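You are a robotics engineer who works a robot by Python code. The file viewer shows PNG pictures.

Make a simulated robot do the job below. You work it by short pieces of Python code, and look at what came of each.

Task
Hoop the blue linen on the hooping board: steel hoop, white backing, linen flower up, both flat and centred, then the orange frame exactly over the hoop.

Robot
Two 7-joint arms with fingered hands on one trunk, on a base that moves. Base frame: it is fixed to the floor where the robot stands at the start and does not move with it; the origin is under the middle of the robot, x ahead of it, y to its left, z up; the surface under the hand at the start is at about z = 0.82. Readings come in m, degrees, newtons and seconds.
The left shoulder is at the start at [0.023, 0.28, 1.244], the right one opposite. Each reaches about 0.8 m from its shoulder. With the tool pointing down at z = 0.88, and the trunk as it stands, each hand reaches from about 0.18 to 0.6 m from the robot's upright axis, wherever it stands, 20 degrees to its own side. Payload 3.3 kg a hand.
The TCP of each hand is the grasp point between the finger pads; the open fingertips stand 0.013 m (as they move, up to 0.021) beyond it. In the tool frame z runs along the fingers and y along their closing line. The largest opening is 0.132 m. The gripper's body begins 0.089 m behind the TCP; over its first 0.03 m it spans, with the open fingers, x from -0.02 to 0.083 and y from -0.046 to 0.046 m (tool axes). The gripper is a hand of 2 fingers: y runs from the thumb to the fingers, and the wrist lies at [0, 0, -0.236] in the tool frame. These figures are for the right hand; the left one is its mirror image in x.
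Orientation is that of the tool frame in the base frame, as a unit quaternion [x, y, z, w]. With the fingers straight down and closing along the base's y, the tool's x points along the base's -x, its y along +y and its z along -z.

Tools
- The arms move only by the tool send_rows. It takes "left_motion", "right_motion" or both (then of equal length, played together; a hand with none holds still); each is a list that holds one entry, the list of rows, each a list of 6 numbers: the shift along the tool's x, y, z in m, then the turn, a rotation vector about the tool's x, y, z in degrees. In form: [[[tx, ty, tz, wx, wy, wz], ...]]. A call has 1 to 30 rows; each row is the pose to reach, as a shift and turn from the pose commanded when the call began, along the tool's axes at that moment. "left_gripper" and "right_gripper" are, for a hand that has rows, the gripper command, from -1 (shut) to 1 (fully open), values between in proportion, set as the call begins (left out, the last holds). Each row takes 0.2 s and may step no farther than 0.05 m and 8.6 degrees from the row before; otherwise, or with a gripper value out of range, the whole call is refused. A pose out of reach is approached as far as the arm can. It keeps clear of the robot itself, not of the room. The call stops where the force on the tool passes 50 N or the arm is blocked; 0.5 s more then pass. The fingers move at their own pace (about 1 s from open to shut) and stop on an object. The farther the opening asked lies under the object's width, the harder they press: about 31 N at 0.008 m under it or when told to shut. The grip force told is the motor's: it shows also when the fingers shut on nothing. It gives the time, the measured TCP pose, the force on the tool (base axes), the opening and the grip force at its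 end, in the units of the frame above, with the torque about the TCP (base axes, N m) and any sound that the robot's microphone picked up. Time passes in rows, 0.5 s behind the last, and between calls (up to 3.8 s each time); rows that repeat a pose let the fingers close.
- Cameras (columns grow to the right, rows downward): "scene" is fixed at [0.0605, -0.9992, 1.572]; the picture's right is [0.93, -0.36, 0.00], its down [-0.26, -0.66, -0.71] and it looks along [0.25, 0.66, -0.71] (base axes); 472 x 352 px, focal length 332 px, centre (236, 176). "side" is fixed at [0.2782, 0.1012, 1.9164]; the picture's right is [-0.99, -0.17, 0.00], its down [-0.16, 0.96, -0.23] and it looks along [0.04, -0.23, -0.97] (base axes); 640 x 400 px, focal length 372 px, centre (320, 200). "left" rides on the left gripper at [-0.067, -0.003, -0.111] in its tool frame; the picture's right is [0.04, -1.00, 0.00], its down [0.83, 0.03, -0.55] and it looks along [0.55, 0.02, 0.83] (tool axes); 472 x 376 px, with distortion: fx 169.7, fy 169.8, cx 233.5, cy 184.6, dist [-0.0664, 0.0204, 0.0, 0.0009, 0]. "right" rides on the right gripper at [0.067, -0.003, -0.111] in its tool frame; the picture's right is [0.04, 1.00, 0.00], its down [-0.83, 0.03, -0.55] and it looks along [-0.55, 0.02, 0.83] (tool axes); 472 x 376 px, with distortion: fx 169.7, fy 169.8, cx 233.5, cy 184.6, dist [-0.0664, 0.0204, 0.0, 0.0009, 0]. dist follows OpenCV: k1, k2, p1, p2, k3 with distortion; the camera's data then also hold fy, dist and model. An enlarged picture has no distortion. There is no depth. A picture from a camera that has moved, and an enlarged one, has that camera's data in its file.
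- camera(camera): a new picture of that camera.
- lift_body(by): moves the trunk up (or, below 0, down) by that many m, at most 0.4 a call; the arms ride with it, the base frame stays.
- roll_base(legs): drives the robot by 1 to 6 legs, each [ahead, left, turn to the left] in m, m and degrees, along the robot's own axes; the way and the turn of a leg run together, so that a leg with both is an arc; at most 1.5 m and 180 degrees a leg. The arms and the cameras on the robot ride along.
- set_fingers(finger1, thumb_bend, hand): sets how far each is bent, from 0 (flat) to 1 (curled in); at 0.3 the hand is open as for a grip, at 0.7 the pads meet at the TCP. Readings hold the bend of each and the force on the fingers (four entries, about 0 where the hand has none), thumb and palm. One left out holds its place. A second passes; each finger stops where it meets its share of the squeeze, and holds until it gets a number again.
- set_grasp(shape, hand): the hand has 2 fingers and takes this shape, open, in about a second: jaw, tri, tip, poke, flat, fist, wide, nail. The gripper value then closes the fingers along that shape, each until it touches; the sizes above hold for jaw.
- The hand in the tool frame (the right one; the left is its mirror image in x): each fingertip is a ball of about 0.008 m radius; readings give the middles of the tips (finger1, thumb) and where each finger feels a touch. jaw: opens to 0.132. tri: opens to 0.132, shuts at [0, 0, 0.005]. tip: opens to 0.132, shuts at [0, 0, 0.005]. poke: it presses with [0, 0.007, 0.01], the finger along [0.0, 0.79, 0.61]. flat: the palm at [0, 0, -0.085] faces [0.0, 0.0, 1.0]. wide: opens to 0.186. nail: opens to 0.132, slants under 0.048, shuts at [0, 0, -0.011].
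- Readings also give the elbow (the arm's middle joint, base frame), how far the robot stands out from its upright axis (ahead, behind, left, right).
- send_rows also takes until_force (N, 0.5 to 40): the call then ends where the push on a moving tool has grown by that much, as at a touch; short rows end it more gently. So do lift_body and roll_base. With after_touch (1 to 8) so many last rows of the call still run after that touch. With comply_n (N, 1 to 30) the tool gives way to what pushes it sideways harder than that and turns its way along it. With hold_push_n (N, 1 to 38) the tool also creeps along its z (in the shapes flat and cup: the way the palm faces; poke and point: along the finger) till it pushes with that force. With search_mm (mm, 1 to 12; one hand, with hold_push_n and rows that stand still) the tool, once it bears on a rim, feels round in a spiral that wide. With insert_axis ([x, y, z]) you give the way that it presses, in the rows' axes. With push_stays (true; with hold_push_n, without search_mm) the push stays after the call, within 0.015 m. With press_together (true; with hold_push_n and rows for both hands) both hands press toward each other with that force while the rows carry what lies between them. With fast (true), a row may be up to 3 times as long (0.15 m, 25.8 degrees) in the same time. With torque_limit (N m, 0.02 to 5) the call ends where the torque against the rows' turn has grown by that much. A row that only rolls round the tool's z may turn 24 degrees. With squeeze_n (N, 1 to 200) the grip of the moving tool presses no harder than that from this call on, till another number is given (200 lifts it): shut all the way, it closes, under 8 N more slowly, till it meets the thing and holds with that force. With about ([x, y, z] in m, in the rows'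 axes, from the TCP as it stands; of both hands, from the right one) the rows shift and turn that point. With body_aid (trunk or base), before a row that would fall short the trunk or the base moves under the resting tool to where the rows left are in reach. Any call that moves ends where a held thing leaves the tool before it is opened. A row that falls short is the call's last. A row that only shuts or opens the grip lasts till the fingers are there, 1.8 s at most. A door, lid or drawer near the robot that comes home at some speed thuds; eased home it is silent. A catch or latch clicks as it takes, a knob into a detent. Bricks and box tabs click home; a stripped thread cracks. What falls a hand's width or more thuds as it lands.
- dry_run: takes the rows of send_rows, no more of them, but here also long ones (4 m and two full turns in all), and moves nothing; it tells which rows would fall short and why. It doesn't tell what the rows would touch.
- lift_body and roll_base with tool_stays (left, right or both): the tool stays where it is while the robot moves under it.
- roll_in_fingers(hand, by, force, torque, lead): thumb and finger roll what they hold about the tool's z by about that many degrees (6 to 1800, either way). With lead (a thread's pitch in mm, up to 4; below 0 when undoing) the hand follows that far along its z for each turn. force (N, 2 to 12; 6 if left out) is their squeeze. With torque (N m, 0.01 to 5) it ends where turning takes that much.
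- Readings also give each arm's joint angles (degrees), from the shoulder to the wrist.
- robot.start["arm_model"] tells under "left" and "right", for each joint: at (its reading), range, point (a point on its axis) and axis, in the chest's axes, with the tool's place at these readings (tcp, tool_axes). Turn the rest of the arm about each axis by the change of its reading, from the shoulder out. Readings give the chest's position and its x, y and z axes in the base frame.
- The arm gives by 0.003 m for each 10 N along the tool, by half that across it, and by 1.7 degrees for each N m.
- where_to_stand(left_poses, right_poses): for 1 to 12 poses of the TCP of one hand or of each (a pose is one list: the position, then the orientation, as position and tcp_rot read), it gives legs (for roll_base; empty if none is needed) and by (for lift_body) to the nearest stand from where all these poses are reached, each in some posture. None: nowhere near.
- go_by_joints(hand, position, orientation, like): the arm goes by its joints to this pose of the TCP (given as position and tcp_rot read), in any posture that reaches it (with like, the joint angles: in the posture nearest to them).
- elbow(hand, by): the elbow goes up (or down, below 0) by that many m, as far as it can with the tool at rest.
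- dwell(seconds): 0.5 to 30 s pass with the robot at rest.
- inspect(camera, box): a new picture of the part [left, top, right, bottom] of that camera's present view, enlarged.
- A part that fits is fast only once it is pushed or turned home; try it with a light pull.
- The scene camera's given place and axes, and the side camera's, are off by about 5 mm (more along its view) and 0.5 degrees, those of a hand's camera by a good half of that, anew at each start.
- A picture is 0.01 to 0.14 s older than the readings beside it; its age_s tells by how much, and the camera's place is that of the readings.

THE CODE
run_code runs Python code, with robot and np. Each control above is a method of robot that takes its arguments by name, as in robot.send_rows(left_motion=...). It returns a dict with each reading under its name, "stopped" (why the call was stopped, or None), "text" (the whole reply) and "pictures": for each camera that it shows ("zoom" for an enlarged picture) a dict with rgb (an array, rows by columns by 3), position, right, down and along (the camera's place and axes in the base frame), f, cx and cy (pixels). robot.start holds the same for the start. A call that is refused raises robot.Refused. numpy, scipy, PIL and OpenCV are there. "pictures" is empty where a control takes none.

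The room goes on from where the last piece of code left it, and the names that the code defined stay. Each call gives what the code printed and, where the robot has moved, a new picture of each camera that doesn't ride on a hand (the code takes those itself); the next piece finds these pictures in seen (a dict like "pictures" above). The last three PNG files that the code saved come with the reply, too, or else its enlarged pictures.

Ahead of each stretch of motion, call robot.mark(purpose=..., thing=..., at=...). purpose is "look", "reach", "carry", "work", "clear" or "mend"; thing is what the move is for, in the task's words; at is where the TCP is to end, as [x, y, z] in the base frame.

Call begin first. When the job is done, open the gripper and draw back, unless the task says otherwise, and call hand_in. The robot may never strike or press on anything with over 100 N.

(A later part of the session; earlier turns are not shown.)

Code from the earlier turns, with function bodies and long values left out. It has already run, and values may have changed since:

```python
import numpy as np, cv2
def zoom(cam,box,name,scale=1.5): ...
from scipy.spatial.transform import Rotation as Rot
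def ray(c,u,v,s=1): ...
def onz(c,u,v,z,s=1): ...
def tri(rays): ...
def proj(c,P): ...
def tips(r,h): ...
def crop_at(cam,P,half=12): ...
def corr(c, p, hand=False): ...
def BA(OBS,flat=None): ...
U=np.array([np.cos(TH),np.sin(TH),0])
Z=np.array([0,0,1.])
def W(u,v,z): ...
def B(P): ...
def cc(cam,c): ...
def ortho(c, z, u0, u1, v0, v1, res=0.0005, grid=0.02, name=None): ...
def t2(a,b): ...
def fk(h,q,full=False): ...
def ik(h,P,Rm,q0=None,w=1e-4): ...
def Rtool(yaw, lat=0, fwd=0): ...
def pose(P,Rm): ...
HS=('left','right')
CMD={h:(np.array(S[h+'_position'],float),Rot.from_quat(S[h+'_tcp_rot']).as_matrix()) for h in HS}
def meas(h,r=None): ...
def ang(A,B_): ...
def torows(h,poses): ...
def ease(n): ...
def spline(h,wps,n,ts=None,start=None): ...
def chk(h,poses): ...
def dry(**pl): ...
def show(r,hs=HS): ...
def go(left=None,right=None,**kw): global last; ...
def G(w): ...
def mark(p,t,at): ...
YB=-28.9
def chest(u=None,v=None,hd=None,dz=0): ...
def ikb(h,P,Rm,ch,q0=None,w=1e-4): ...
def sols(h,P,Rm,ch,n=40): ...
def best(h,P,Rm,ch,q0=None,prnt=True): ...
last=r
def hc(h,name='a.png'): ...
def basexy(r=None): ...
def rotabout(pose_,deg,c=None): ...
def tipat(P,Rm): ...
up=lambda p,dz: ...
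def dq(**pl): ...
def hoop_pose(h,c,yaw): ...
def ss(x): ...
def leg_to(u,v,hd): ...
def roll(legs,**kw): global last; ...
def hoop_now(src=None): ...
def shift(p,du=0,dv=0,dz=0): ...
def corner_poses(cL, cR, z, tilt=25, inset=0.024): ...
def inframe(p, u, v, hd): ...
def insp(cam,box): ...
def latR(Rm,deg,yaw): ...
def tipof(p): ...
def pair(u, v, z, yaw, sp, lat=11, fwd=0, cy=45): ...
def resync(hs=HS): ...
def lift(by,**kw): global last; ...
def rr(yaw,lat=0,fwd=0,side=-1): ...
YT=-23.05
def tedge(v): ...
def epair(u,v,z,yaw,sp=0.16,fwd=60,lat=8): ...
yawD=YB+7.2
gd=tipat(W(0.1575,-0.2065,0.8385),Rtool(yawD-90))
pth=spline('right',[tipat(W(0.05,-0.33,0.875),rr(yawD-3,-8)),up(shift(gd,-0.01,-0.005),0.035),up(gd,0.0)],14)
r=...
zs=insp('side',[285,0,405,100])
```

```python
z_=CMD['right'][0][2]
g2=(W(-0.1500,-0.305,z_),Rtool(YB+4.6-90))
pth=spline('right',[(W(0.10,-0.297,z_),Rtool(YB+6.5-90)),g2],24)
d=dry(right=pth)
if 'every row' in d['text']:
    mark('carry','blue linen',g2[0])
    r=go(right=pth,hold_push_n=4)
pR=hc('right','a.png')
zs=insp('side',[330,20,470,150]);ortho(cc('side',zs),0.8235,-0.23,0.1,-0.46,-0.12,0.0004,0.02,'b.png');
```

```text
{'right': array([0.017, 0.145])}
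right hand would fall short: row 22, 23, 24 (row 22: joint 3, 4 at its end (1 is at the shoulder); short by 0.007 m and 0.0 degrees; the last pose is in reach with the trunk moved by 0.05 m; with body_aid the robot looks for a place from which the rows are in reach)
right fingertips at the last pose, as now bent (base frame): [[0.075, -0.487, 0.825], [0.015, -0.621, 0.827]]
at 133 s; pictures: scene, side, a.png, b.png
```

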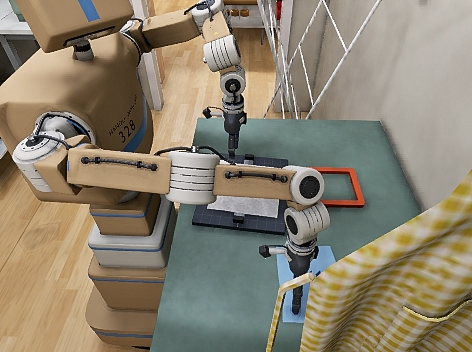

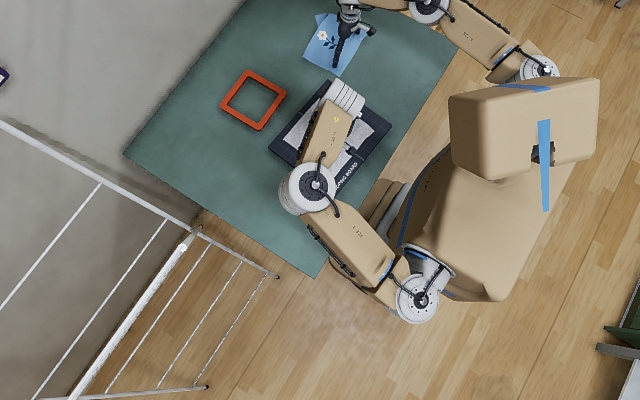

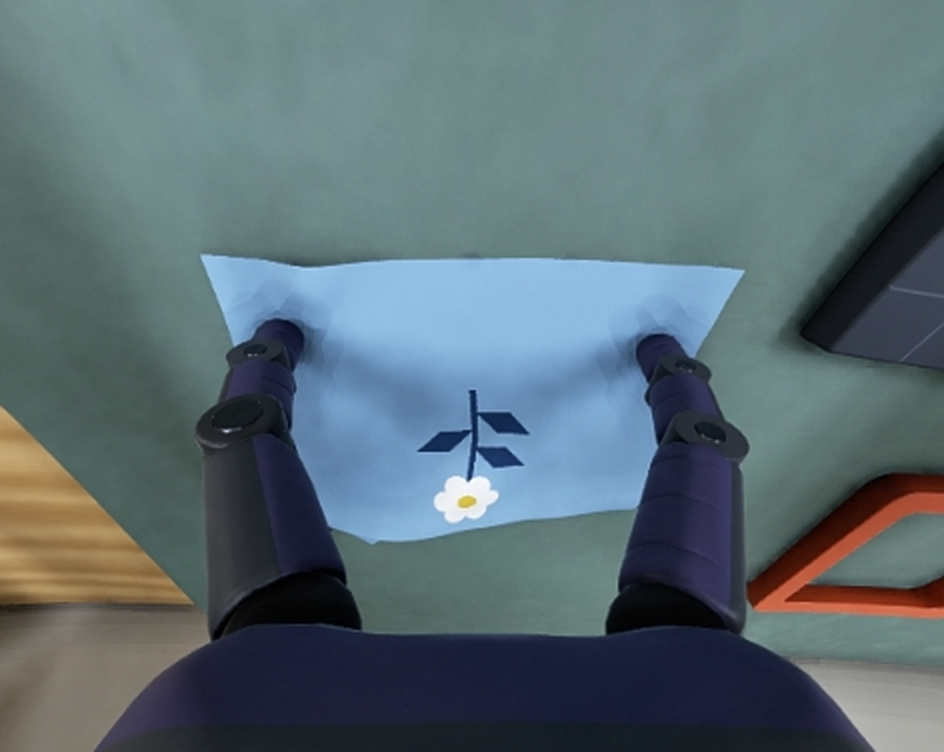

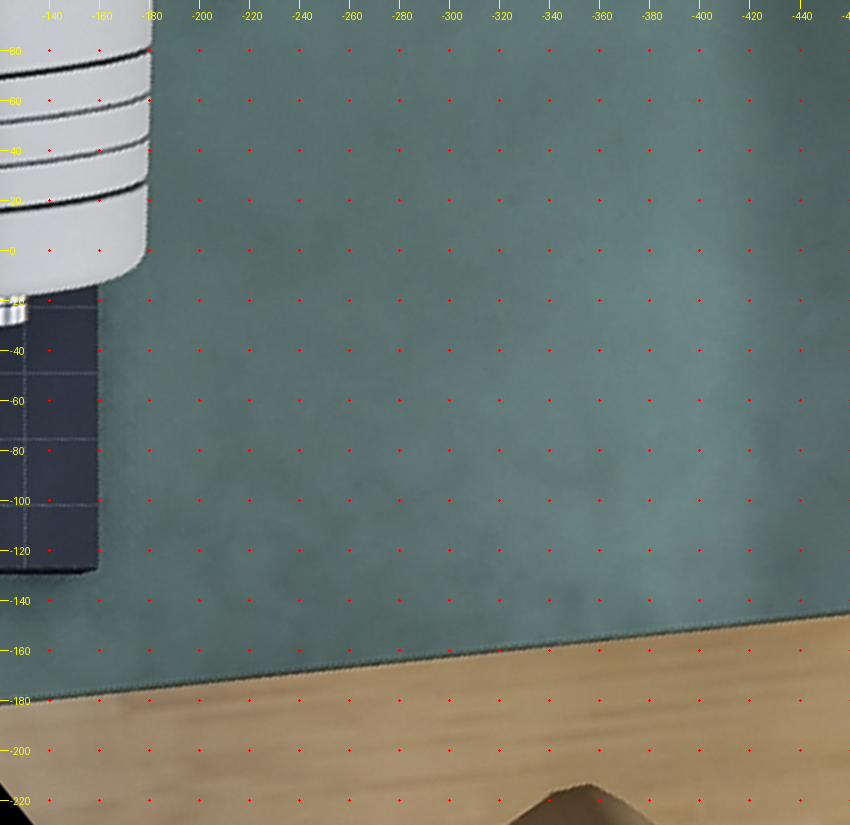

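```python
mark('carry','blue linen',g2[0])
r=roll([[-0.22,0,0]])
resync()
pR=hc('right','a.png')
zs=insp('side',[330,20,470,150]);ortho(cc('side',zs),0.8235,-0.23,0.15,-0.46,-0.12,0.0005,0.02,'b.png');
```

```text
base [ -0.0353  -0.1581 -23.    ] -> [ -0.2379  -0.0752 -23.    ] [-0.6289 -0.0236]
t 135.5 stopped: None
  left uvz [-0.2596  0.0472  0.9252] err [0.1 4.1 0.8] 0.5deg F [-0.5, 0.5, 0.4] T [-0.08, 0.01, 0.01] w 0.0305 gf 0.1 ff [0.0, 0.0, 0.0, 0.0, 0.0, 0.0]
     tips [[-0.2604, 0.0244, 0.9205], [-0.2595, 0.0711, 0.9211]] tool [[-0.0008, 0.0228, 0.0047], [0.0, -0.0239, 0.0041]] q [111.0, -5.1, -97.4, 82.3, -83.4, 19.1, 81.3] elbow [-0.3543  0.2341  1.2422]
  right uvz [-0.0651 -0.3055  0.8327] err [-0.9  3.3 -1.3] 0.3deg F [-0.4, 1.1, 3.9] T [-0.09, 0.05, -0.03] w 0.1314 gf 0.1 ff [0.0, 0.0, 0.0, 0.0, 0.2, 0.0]
     tips [[-0.0733, -0.2305, 0.8281], [-0.056, -0.3807, 0.8274]] tool [[-0.0007, 0.0755, 0.0046], [-0.0002, -0.0757, 0.0053]] q [99.4, 13.6, -132.2, 36.5, -69.1, 36.0, 26.1] elbow [-0.2829 -0.3148  1.1704]
at 136 s; pictures: scene, side, a.png, b.png
```

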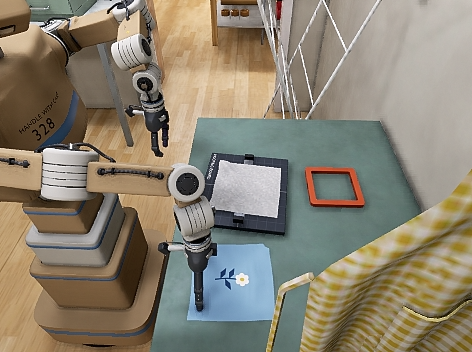

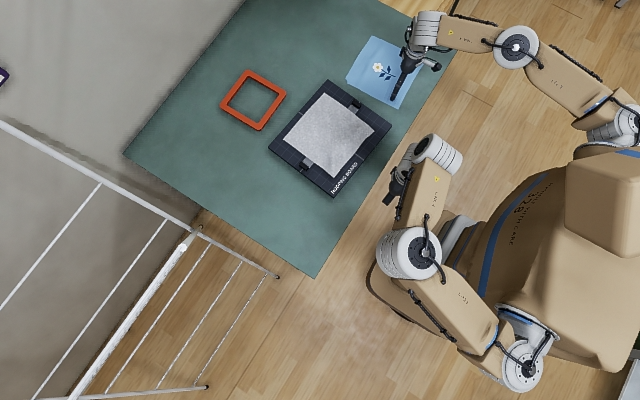

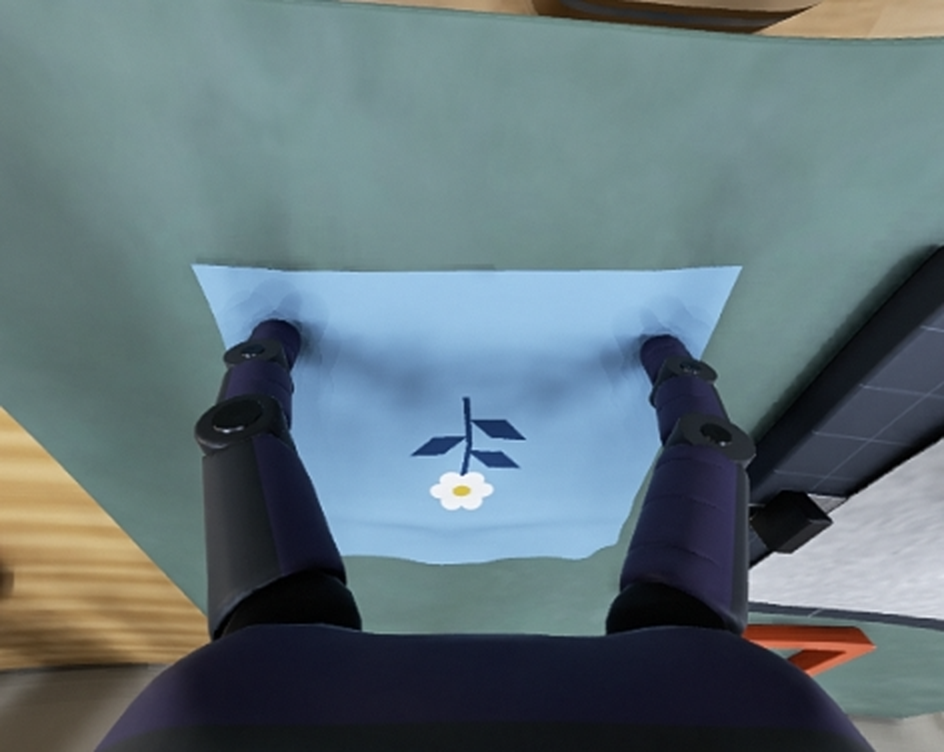

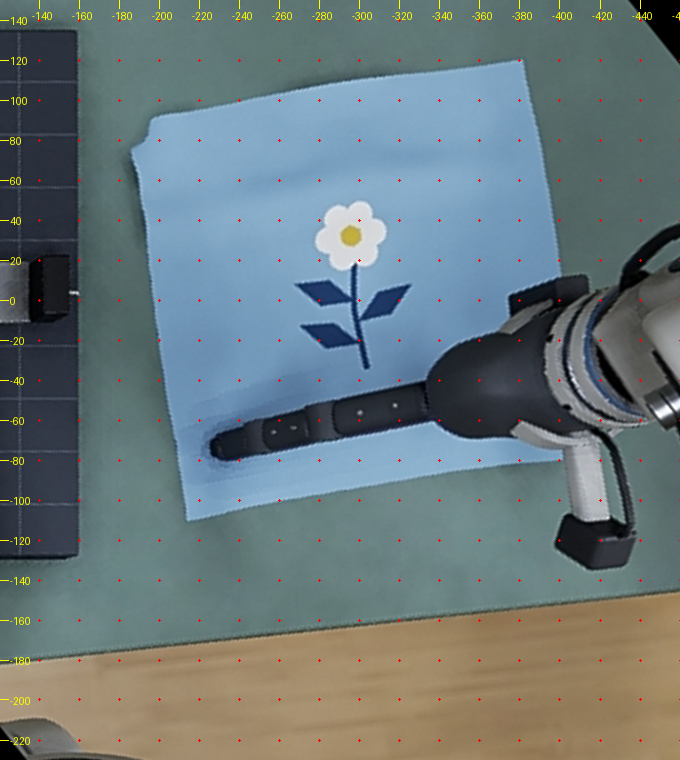

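```python
c=cc('right',pR)
for q in [(192,265),(270,269),(470,270),(660,269),(742,266)]: print('edge',B(onz(c,*q,0.8232,2)))
for q in [(300,3),(540,21),(800,39)]:
    p=B(onz(c,*q,0.8225,2));print('table',p,tedge(p[1]))
zs_b=insp('side',[270,80,390,185]);ortho(cc('side',zs_b),0.843,-0.14,0.14,-0.16,0.16,0.00035,0.02,'a.png')
zz=zoom('scene',[190,145,295,230],'b.png',2)
print(np.array([B(t) for t in tips(last,'right')]))
```

```text
edge [-0.0774 -0.4113  0.8232]
edge [-0.08   -0.3821  0.8232]
edge [-0.0907 -0.3097  0.8232]
edge [-0.103  -0.2414  0.8232]
edge [-0.1096 -0.2113  0.8232]
table [-0.1531 -0.3651  0.8225] -0.1572164710293626
table [-0.1598 -0.3027  0.8225] -0.16360285566445226
table [-0.1677 -0.2325  0.8225] -0.17078969775741043
[[-0.0733 -0.2305  0.8281]
 [-0.056  -0.3807  0.8274]]
at 136 s; pictures: a.png, b.png
```

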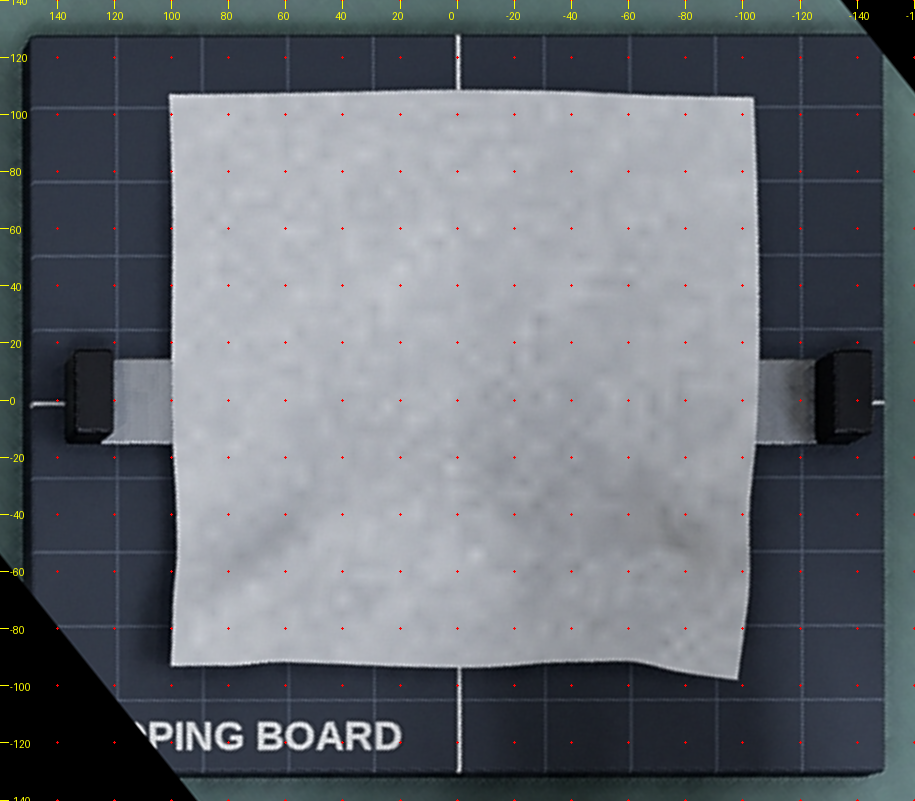

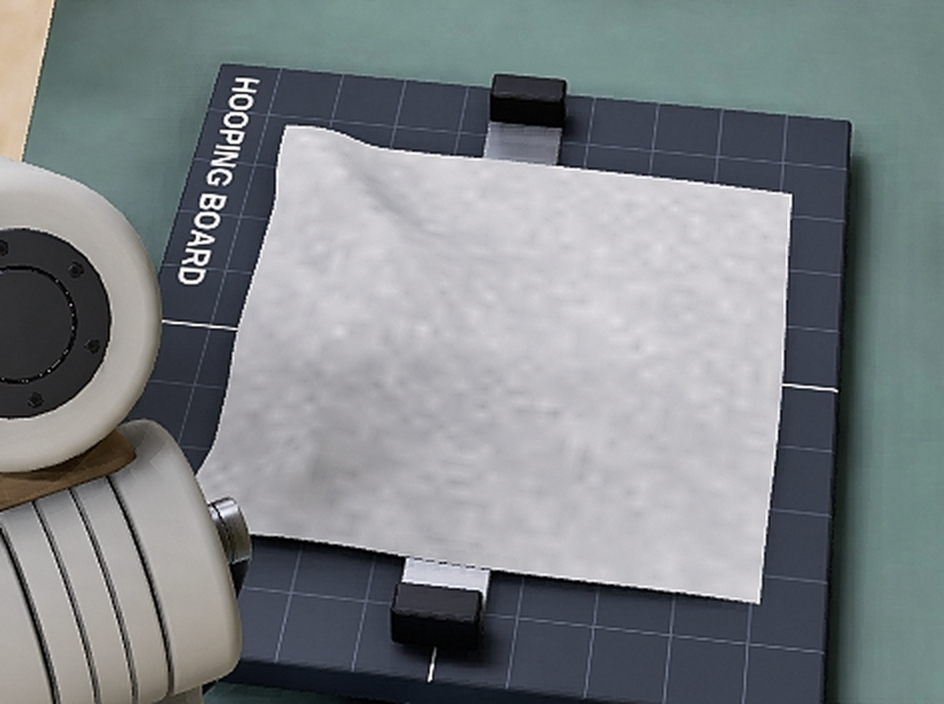

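```python
P0,R0=CMD['right'];off=meas('right')[0]-P0;print(off)
g3=(P0-0.0897*U,Rot.from_euler('z',-2.2,degrees=True).as_matrix()@R0)
mark('carry','blue linen',g3[0])
r=go(right=spline('right',[g3],9),hold_push_n=4)
pR=hc('right','a.png')
zs=insp('side',[350,30,470,150]);ortho(cc('side',zs),0.8235,-0.23,0.06,-0.46,-0.16,0.0004,0.02,'b.png');
zz=zoom('scene',[140,240,290,345],'c.png',2)
```

```text
[-0.0007  0.0007 -0.0002]
t 137.7 stopped: None
  right uvz [-0.1541 -0.3053  0.8324] err [0. 0. 0.] 0.0deg F [0.3, 0.4, 2.7] T [-0.02, 0.03, 0.0] w 0.1302 gf 0.1 ff [0.0, 0.0, 0.0, 0.0, 0.1, 0.0]
     tips [[-0.1606, -0.233, 0.8266], [-0.1476, -0.3788, 0.8273]] tool [[0.0002, 0.0726, 0.0058], [-0.0001, -0.0738, 0.0051]] q [103.2, 37.5, -112.7, 85.5, -74.5, 9.6, 48.5] elbow [-0.3161 -0.4289  1.1887]
   ["right joints allow a turn about the tool's z of: [120.0, -230.0]"]
at 138 s; pictures: scene, side, a.png, b.png, c.png
```

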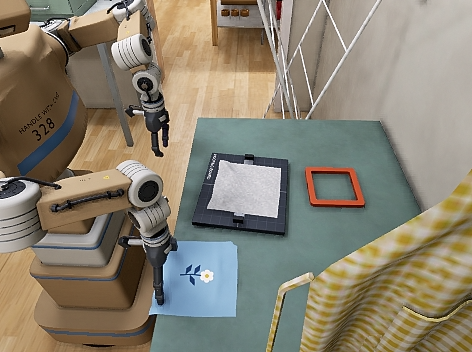

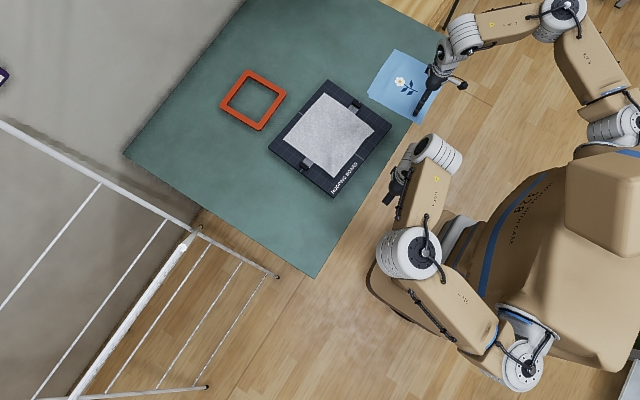

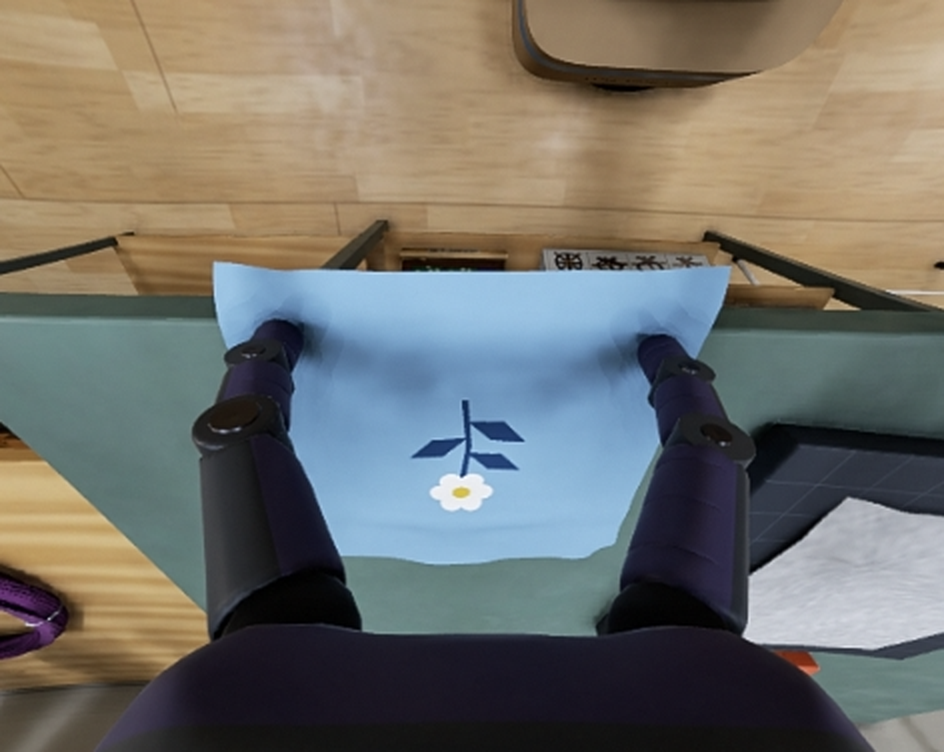

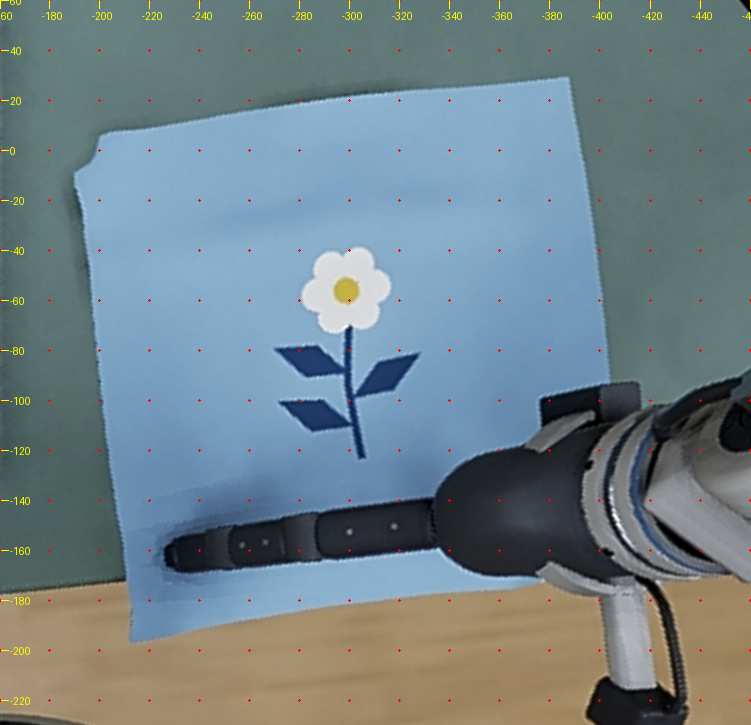

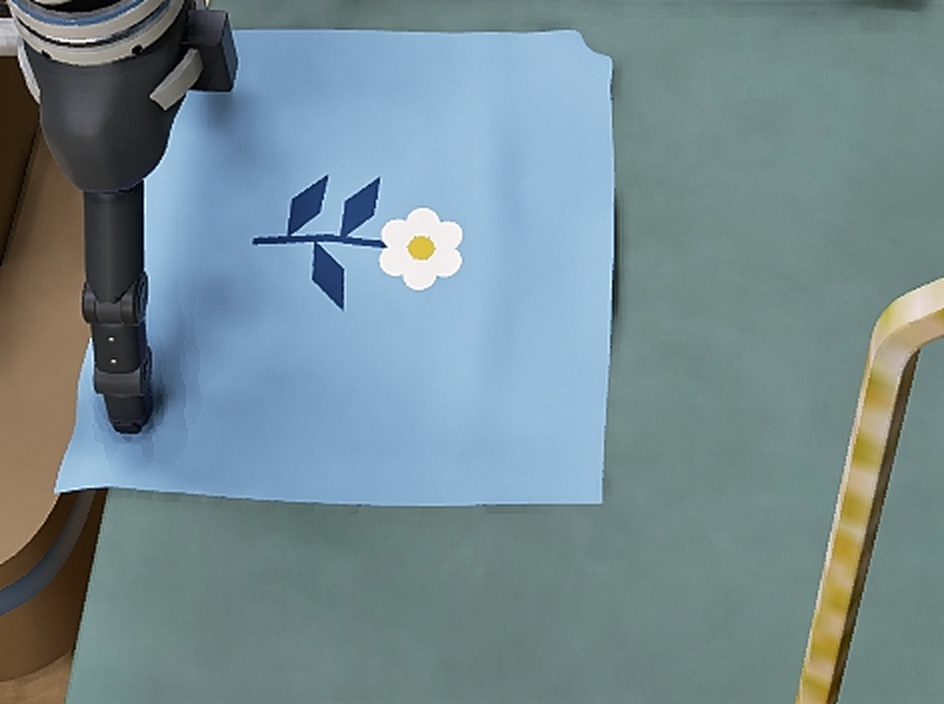

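```python
za=zoom('side',[355,82,381,102],'a.png',1.5)
zb=zoom('scene',[218,233,248,255],'b.png',2)
zc=zoom('right',[265,240,335,295],'c.png',2)
p,e_=tri([ray(cc('scene',zz),55,492,2),ray(cc('right',pR),214,262,2)]);print('NR',B(p),e_)
p,e_=tri([ray(cc('side',zs),*proj(cc('side',zs),W(-0.197,-0.2125,0.8235))[0]),ray(cc('right',pR),730,266,2)]);print('NL',B(p),e_)
for q in [(100,316),(200,318),(760,332),(900,333)]:
    p=B(onz(cc('right',pR),*q,0.8215,2));print('table',p,tedge(p[1]))
```

```text
NR [-0.1713 -0.4074  0.8151] [0.0, 0.0]
NL [-0.1967 -0.2134  0.8218] [0.0002, 0.0002]
table [-0.1453 -0.4574  0.8215] -0.1477613289219698
table [-0.1494 -0.4152  0.8215] -0.15208956783639638
table [-0.1725 -0.1847  0.8215] -0.1756856802572301
table [-0.18   -0.1239  0.8215] -0.18191032760696443
at 138 s; pictures: a.png, b.png, c.png
```

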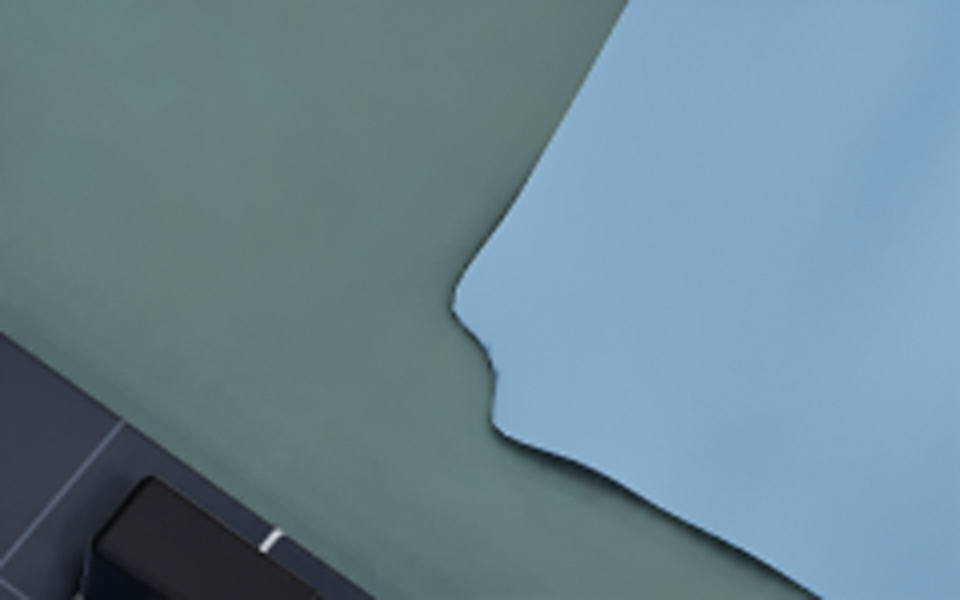

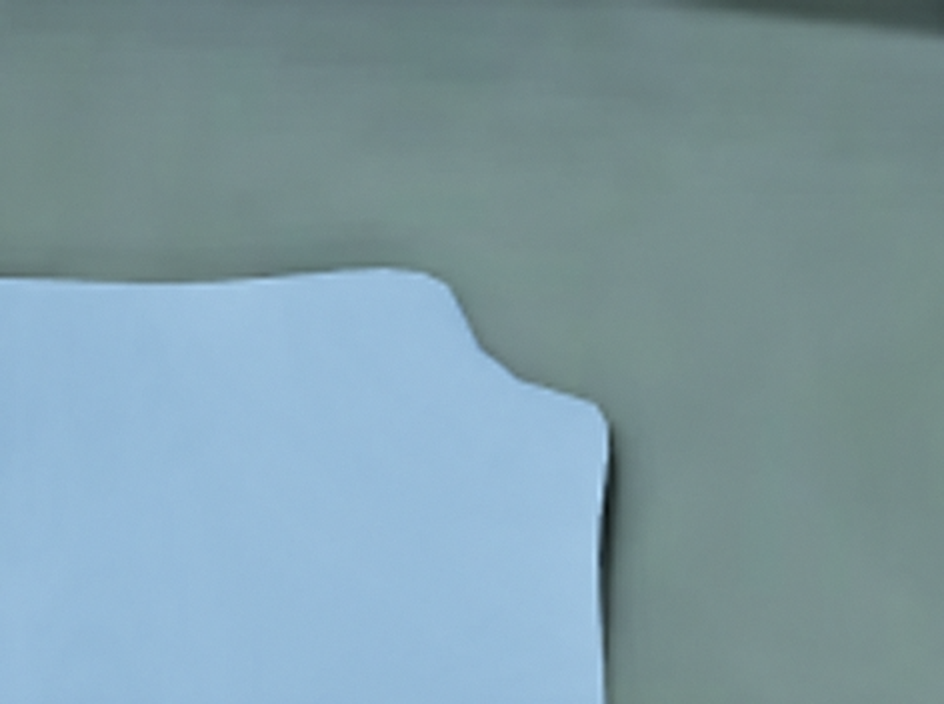

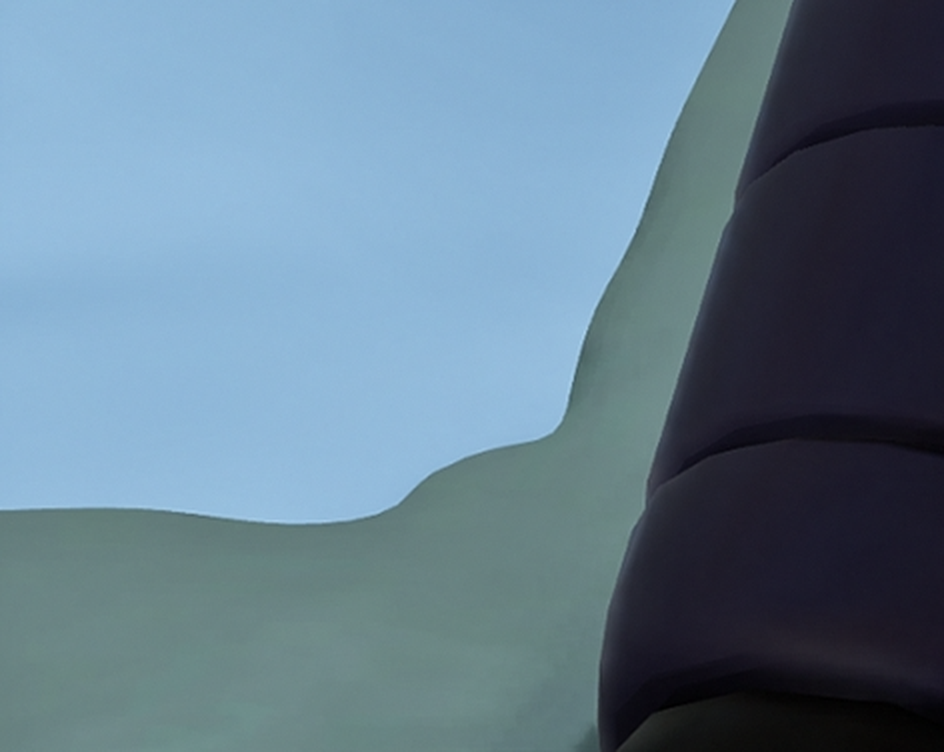

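```python
STE=(-0.640,-0.359,-23.05)
def te(v): return tedge(v)+0.0027
vm=-0.310
GE=epair(te(vm)-0.007,vm,0.827,YT,sp=0.158,fwd=60,lat=12)
Ut=np.array([np.cos(np.radians(YT)),np.sin(np.radians(YT)),0])
def back(p,d,dz=0): return (p[0]-d*Ut+dz*Z,p[1])
resync()
pre={h:inframe(back(GE[h],0.025,0.09),*STE) for h in HS}
print({h:B(pre[h][0]) for h in HS})
PL={'right':spline('right',[up(CMD['right'],0.04),pre['right']],22,ts=[0.12,1]),'left':spline('left',[pre['left']],22)}
ext={h:PL[h]+[inframe(back(GE[h],0.025,0.045),*STE),inframe(back(GE[h],0.025,0.0),*STE),inframe(GE[h],*STE)] for h in HS}
d=dry(**ext)
```

```text
{'left': array([-0.1933,  0.1025,  0.9194]), 'right': array([-0.1769, -0.0567,  0.9194])}
{'left': array([0.045, 6.4  ]), 'right': array([0.045, 7.636])}
left hand would fall short: row 21, 22, 23, 24 (row 21: the arm would meet the robot's body; short by 0.003 m and 4.0 degrees; another posture of the arm reaches the last pose; with body_aid the robot looks for a place from which the rows are in reach)
right hand would fall short: row 23, 24 (row 23: the arm would meet the robot's body; short by 0.042 m and 0.0 degrees; another posture of the arm reaches the last pose; with body_aid the robot looks for a place from which the rows are in reach)
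left fingertips at the last pose, as now bent (base frame): [[0.221, -0.184, 0.808], [0.242, -0.193, 0.848]]
right fingertips at the last pose, as now bent (base frame): [[0.136, -0.32, 0.763], [0.204, -0.348, 0.89]]
at 138 s; pictures: scene, side
```

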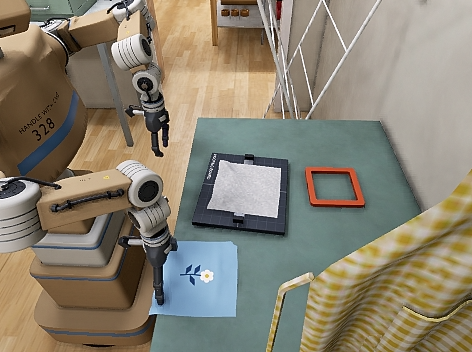

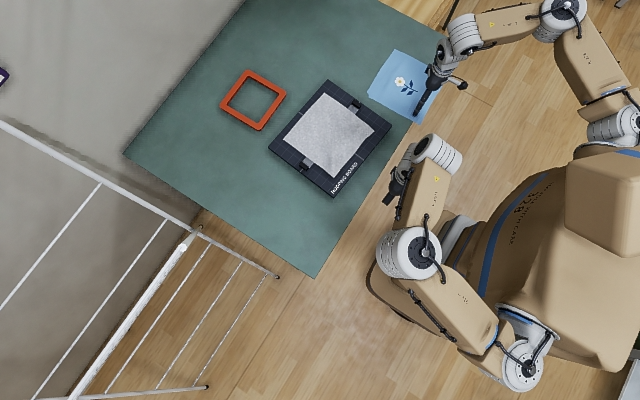

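```python
for dist,lat,fw in [(0.48,20,58),(0.51,12,58),(0.51,18,58),(0.54,12,58),(0.54,16,60)]:
    STE=(te(vm)-dist*0.9948,vm-dist*0.102,-23.05)
    GE=epair(te(vm)-0.007,vm,0.827,YT,sp=0.158,fwd=fw,lat=lat)
    pre={h:inframe(back(GE[h],0.025,0.09),*STE) for h in HS}
    PL={'right':spline('right',[up(CMD['right'],0.04),pre['right']],22,ts=[0.12,1]),'left':spline('left',[pre['left']],22)}
    ext={h:PL[h]+[inframe(back(GE[h],0.025,0.045),*STE),inframe(back(GE[h],0.025,0.0),*STE),inframe(GE[h],*STE)] for h in HS}
    print(dist,lat,fw,dq(**ext))
```

```text
0.48 20 58 every row is in reach
0.51 12 58 every row is in reach
0.51 18 58 every row is in reach
0.54 12 58 every row is in reach
0.54 16 60 every row is in reach
at 138 s; pictures: scene, side
```

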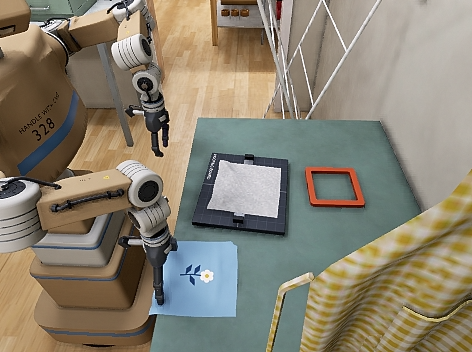

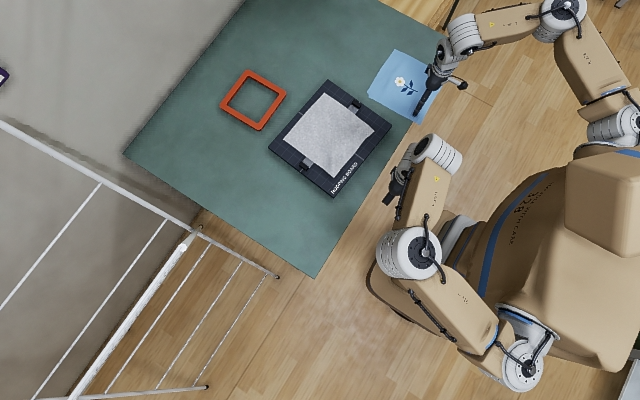

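```python
dist=0.51;STE=(te(vm)-dist*0.9948,vm-dist*0.102,-23.05)
GE=epair(te(vm)-0.007,vm,0.827,YT,sp=0.158,fwd=58,lat=16)
preW={h:back(GE[h],0.025,0.075) for h in HS}
st=up(CMD['right'],0.025)
PLr=spline('right',[preW['right']],20,start=st);PLl=spline('left',[inframe(preW['left'],*STE)],20)
print(dq(right=[up(CMD['right'],0.01),st]+PLr,left=[CMD['left']]*2+PLl))
```

```text
every row is in reach
at 138 s; pictures: scene, side
```

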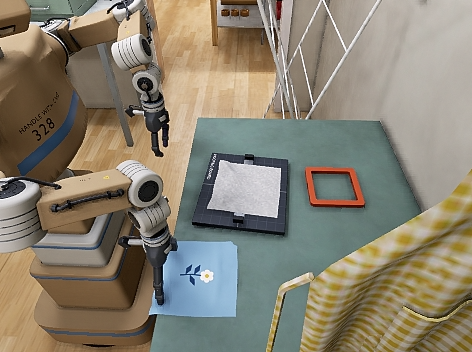

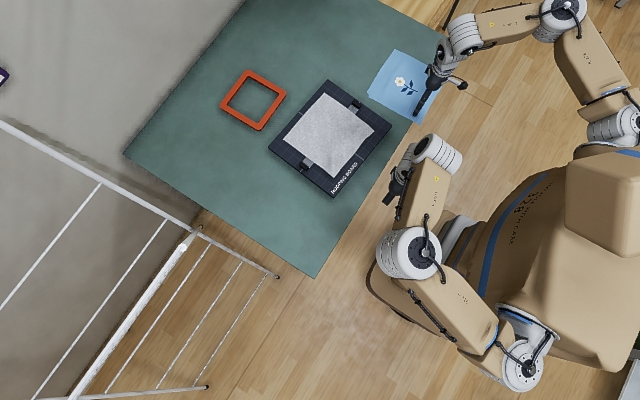

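```python
mark('reach','blue linen',GE['right'][0])
r=go(right=[up(CMD['right'],0.01),up(CMD['right'],0.02),st])
r=go(left=PLl,right=PLr,left_gripper=G(0.042),right_gripper=G(0.042))
if r['stopped'] is None:
    r=roll([leg_to(*STE)],tool_stays='right');resync()
    PL={h:spline(h,[back(GE[h],0.026,0.02),back(GE[h],0.02,0.0),GE[h]],12) for h in HS}
    print(dq(**PL))
pL=hc('left','a.png');pR=hc('right','b.png')
zz=zoom('scene',[110,220,260,335],'c.png',2)
```

```text
t 139.5 stopped: None
  right uvz [-0.1534 -0.3052  0.8566] err [ 0.  -0.  -0.9] 0.0deg F [0.5, 0.3, -0.4] T [0.0, 0.0, 0.0] w 0.1321 gf 0.1 ff [0.0, 0.0, 0.0, 0.1, 0.0, 0.0]
     tips [[-0.1593, -0.2318, 0.851], [-0.1466, -0.3804, 0.8517]] tool [[-0.0005, 0.0736, 0.0056], [-0.0002, -0.0756, 0.0049]] q [109.3, 36.4, -117.9, 86.7, -73.1, 14.3, 50.0] elbow [-0.3154 -0.4251  1.2134]
   ["right joints allow a turn about the tool's z of: [120.0, -230.0]"]
t 144.5 stopped: None
  left uvz [-0.1646  0.1062  0.9061] err [ 1.1 -0.3  1.6] 0.4deg F [-0.6, -1.3, -0.1] T [0.01, 0.01, -0.02] w 0.0425 gf 0.1 ff [0.0, 0.0, 0.1, 0.0, 0.0, 0.0]
     tips [[-0.1758, 0.1033, 0.8791], [-0.1457, 0.1067, 0.9276]] tool [[0.0005, 0.029, 0.0047], [0.0, -0.0282, 0.0049]] q [109.5, 7.9, -128.8, 123.4, -49.6, -63.8, 8.6] elbow [-0.352   0.3071  1.2224]
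  right uvz [-0.1885 -0.392   0.9052] err [-0.1  1.1  0.7] 0.7deg F [0.3, 0.2, 0.4] T [0.02, 0.02, -0.02] w 0.0419 gf 0.1 ff [0.0, 0.0, 0.0, 0.0, 0.1, 0.0]
     tips [[-0.1991, -0.3916, 0.878], [-0.1693, -0.3891, 0.9274]] tool [[0.0003, 0.0286, 0.0057], [0.0001, -0.0291, 0.0048]] q [106.2, 107.0, -127.3, 128.9, -12.4, -11.1, -94.6] elbow [-0.6022 -0.5901  1.1213]
   ["left joints allow a turn about the tool's z of: [200.0, -360.0]", "right joints allow a turn about the tool's z of: [270.0, -70.0]"]
base [ -0.2378  -0.0752 -23.    ] -> [ -0.3664  -0.2466 -23.3   ] [-0.6586 -0.2357]
t 149.3 stopped: None
  left uvz [-0.1908 -0.1071  0.9048] err [ 4.3 -0.4  0.3] 0.4deg F [-0.4, -0.2, -0.5] T [0.0, 0.01, -0.01] w 0.0425 gf 0.0 ff [0.0, 0.1, 0.0, 0.1, 0.1, 0.0]
     tips [[-0.202, -0.1099, 0.8778], [-0.172, -0.1065, 0.9264]] tool [[0.0005, 0.029, 0.0047], [0.0, -0.0282, 0.0049]] q [109.6, 7.8, -128.4, 123.6, -50.6, -63.7, 9.4] elbow [-0.3755  0.0933  1.2226]
  right uvz [-0.1889 -0.3921  0.9054] err [0. 0. 0.] 0.0deg F [0.4, -0.5, 0.6] T [-0.01, -0.01, -0.01] w 0.0419 gf 0.0 ff [0.1, 0.1, 0.1, 0.1, 0.0, 0.0]
     tips [[-0.1994, -0.392, 0.8782], [-0.1697, -0.3889, 0.9276]] tool [[0.0003, 0.0286, 0.0057], [0.0001, -0.0291, 0.0048]] q [97.7, 53.9, -132.5, 137.4, 10.7, -60.3, -76.7] elbow [-0.3882 -0.7148  1.1523]
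every row is in reach
at 149 s; pictures: scene, side, a.png, b.png, c.png
```

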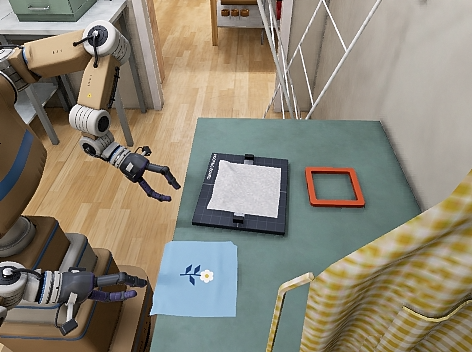

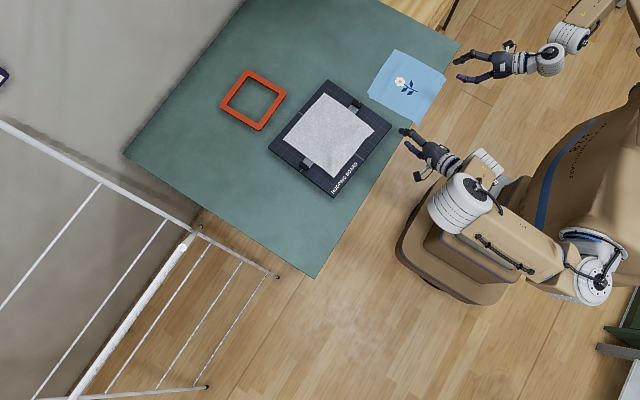

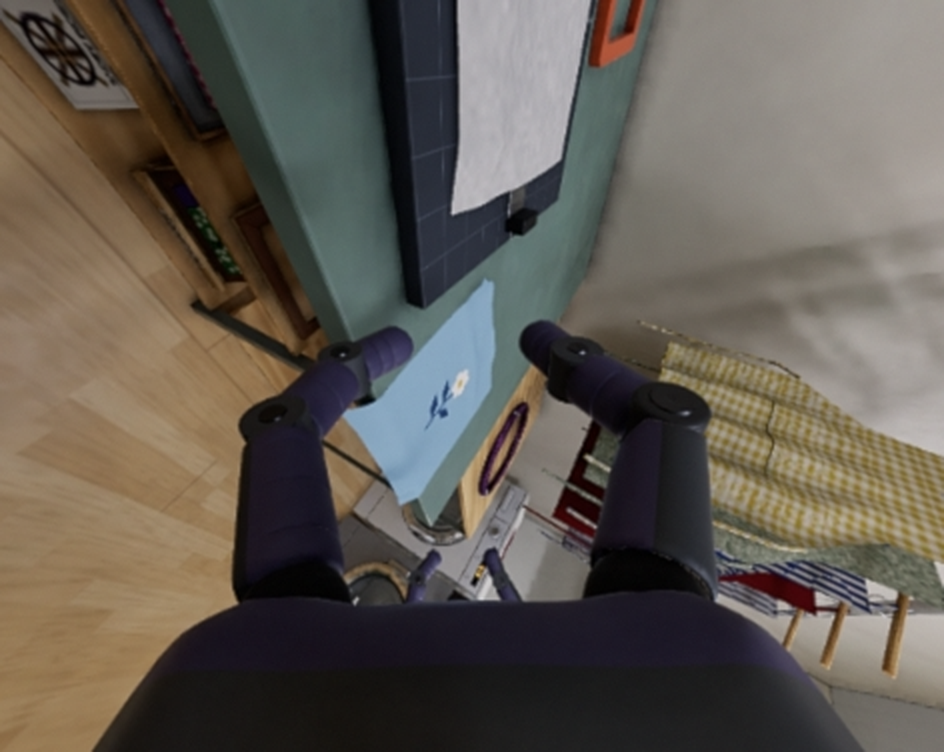

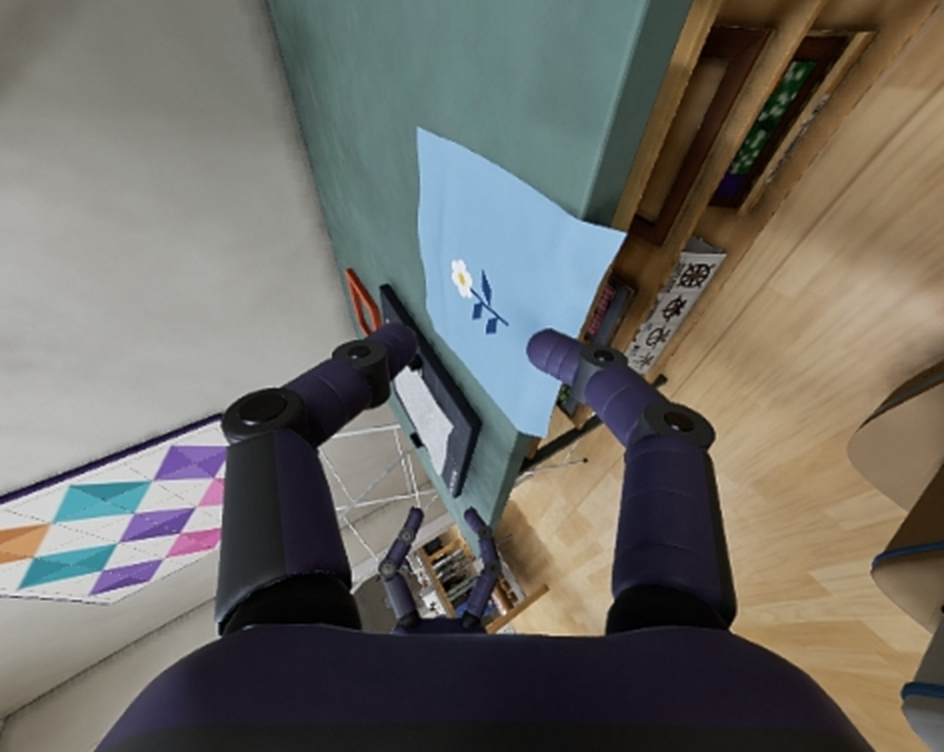

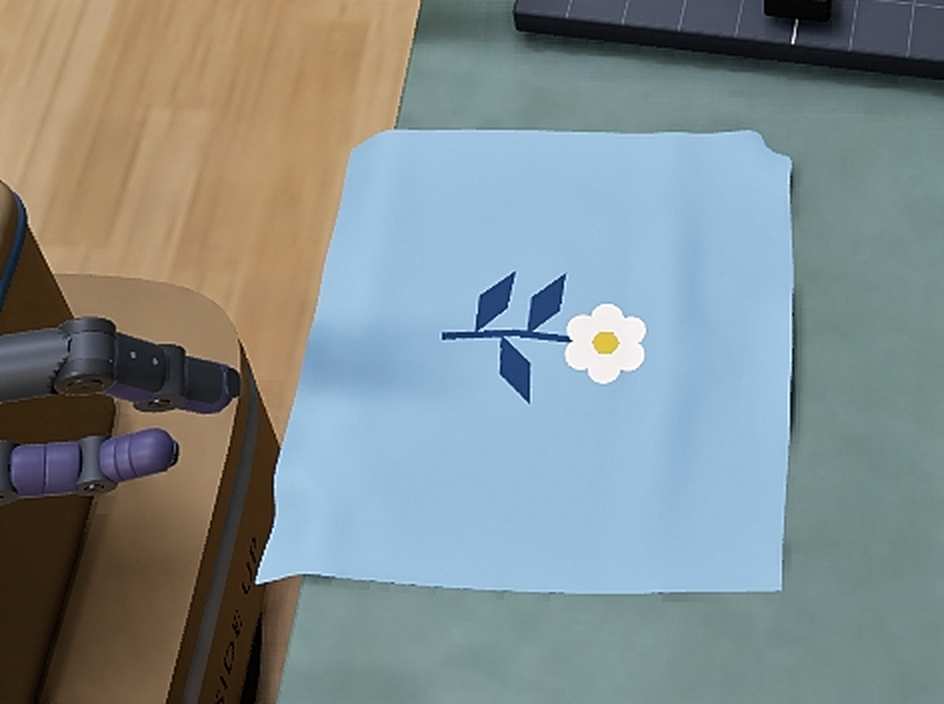

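```python
print([l for l in last['text'].split('\n') if not l.startswith(('left_','right_'))])
p,e_=tri([ray(cc('scene',zz),256,583,2),ray(cc('right',pR),627,233,2)]);print('NR',B(p),e_)
p,e_=tri([ray(cc('scene',zz),352,148,2),ray(cc('right',pR),548,438,2)]);print('NL',B(p),e_)
GE=epair(te(vm)-0.007,vm,0.826,YT,sp=0.158,fwd=58,lat=16)
PL={h:spline(h,[back(GE[h],0.03,0.025),back(GE[h],0.022,-0.004),back(GE[h],0,-0.003)],14) for h in HS}
d=dry(**PL)
if 'every row' in d['text']:
    mark('reach','blue linen',GE['right'][0])
    r=go(**PL)
zL=zoom('left',[170,110,310,230],'a.png',2)
zR=zoom('right',[170,110,310,230],'b.png',2)
zz=zoom('scene',[110,220,260,335],'c.png',2)
```

```text
['clock: 149.3', 'trunk travel left (down, up): [-0.435, 0.326]', 'robot x, y, heading: [-0.3664, -0.2466, -23.3]', 'stands out: [0.507, 0.296, 0.369, 0.576]', 'chest position: [-0.3532, -0.254, 1.1534]', 'chest axes: [[0.9187, -0.3928, -0.0417], [0.3932, 0.9195, 0.0015], [0.0378, -0.0178, 0.9991]]', 'cut short: leg 1']
NR [-0.1705 -0.4067  0.8082] [0.001, 0.001]
NL [-0.1934 -0.2083  0.8016] [0.0008, 0.0008]
{'left': array([0.024, 0.033]), 'right': array([0.012, 0.057])}
every row is in reach
left fingertips at the last pose, as now bent (base frame): [[0.045, -0.471, 0.798], [0.073, -0.483, 0.848]]
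right fingertips at the last pose, as now bent (base frame): [[-0.017, -0.616, 0.799], [0.011, -0.628, 0.848]]
t 152.5 stopped: None
  left uvz [-0.1789 -0.231   0.8257] err [ 0.2 -0.7  0.2] 0.5deg F [-0.2, -0.4, 0.2] T [0.01, 0.0, 0.02] w 0.0425 gf 0.0 ff [0.1, 0.0, 0.0, 0.0, 0.0, 0.1]
     tips [[-0.1901, -0.234, 0.7987], [-0.1601, -0.2303, 0.8473]] tool [[0.0005, 0.029, 0.0047], [0.0, -0.0282, 0.0049]] q [89.6, -11.4, -122.3, 93.7, -50.5, -64.2, 0.5] elbow [-0.3709 -0.0059  1.1223]
  right uvz [-0.1635 -0.3893  0.8253] err [ 0.1  1.2 -0.2] 0.3deg F [-0.6, -0.6, 0.2] T [-0.01, -0.01, 0.01] w 0.0419 gf 0.1 ff [0.0, 0.0, 0.1, 0.0, 0.0, 0.1]
     tips [[-0.1741, -0.3891, 0.7981], [-0.1443, -0.3861, 0.8474]] tool [[0.0003, 0.0286, 0.0057], [0.0001, -0.0291, 0.0048]] q [74.8, 50.8, -122.8, 121.6, 26.9, -51.7, -95.2] elbow [-0.3905 -0.701   1.0767]
   ["left joints allow a turn about the tool's z of: [20.0, -310.0]", "right joints allow a turn about the tool's z of: [280.0, -80.0]"]
at 153 s; pictures: scene, side, a.png, b.png, c.png
```

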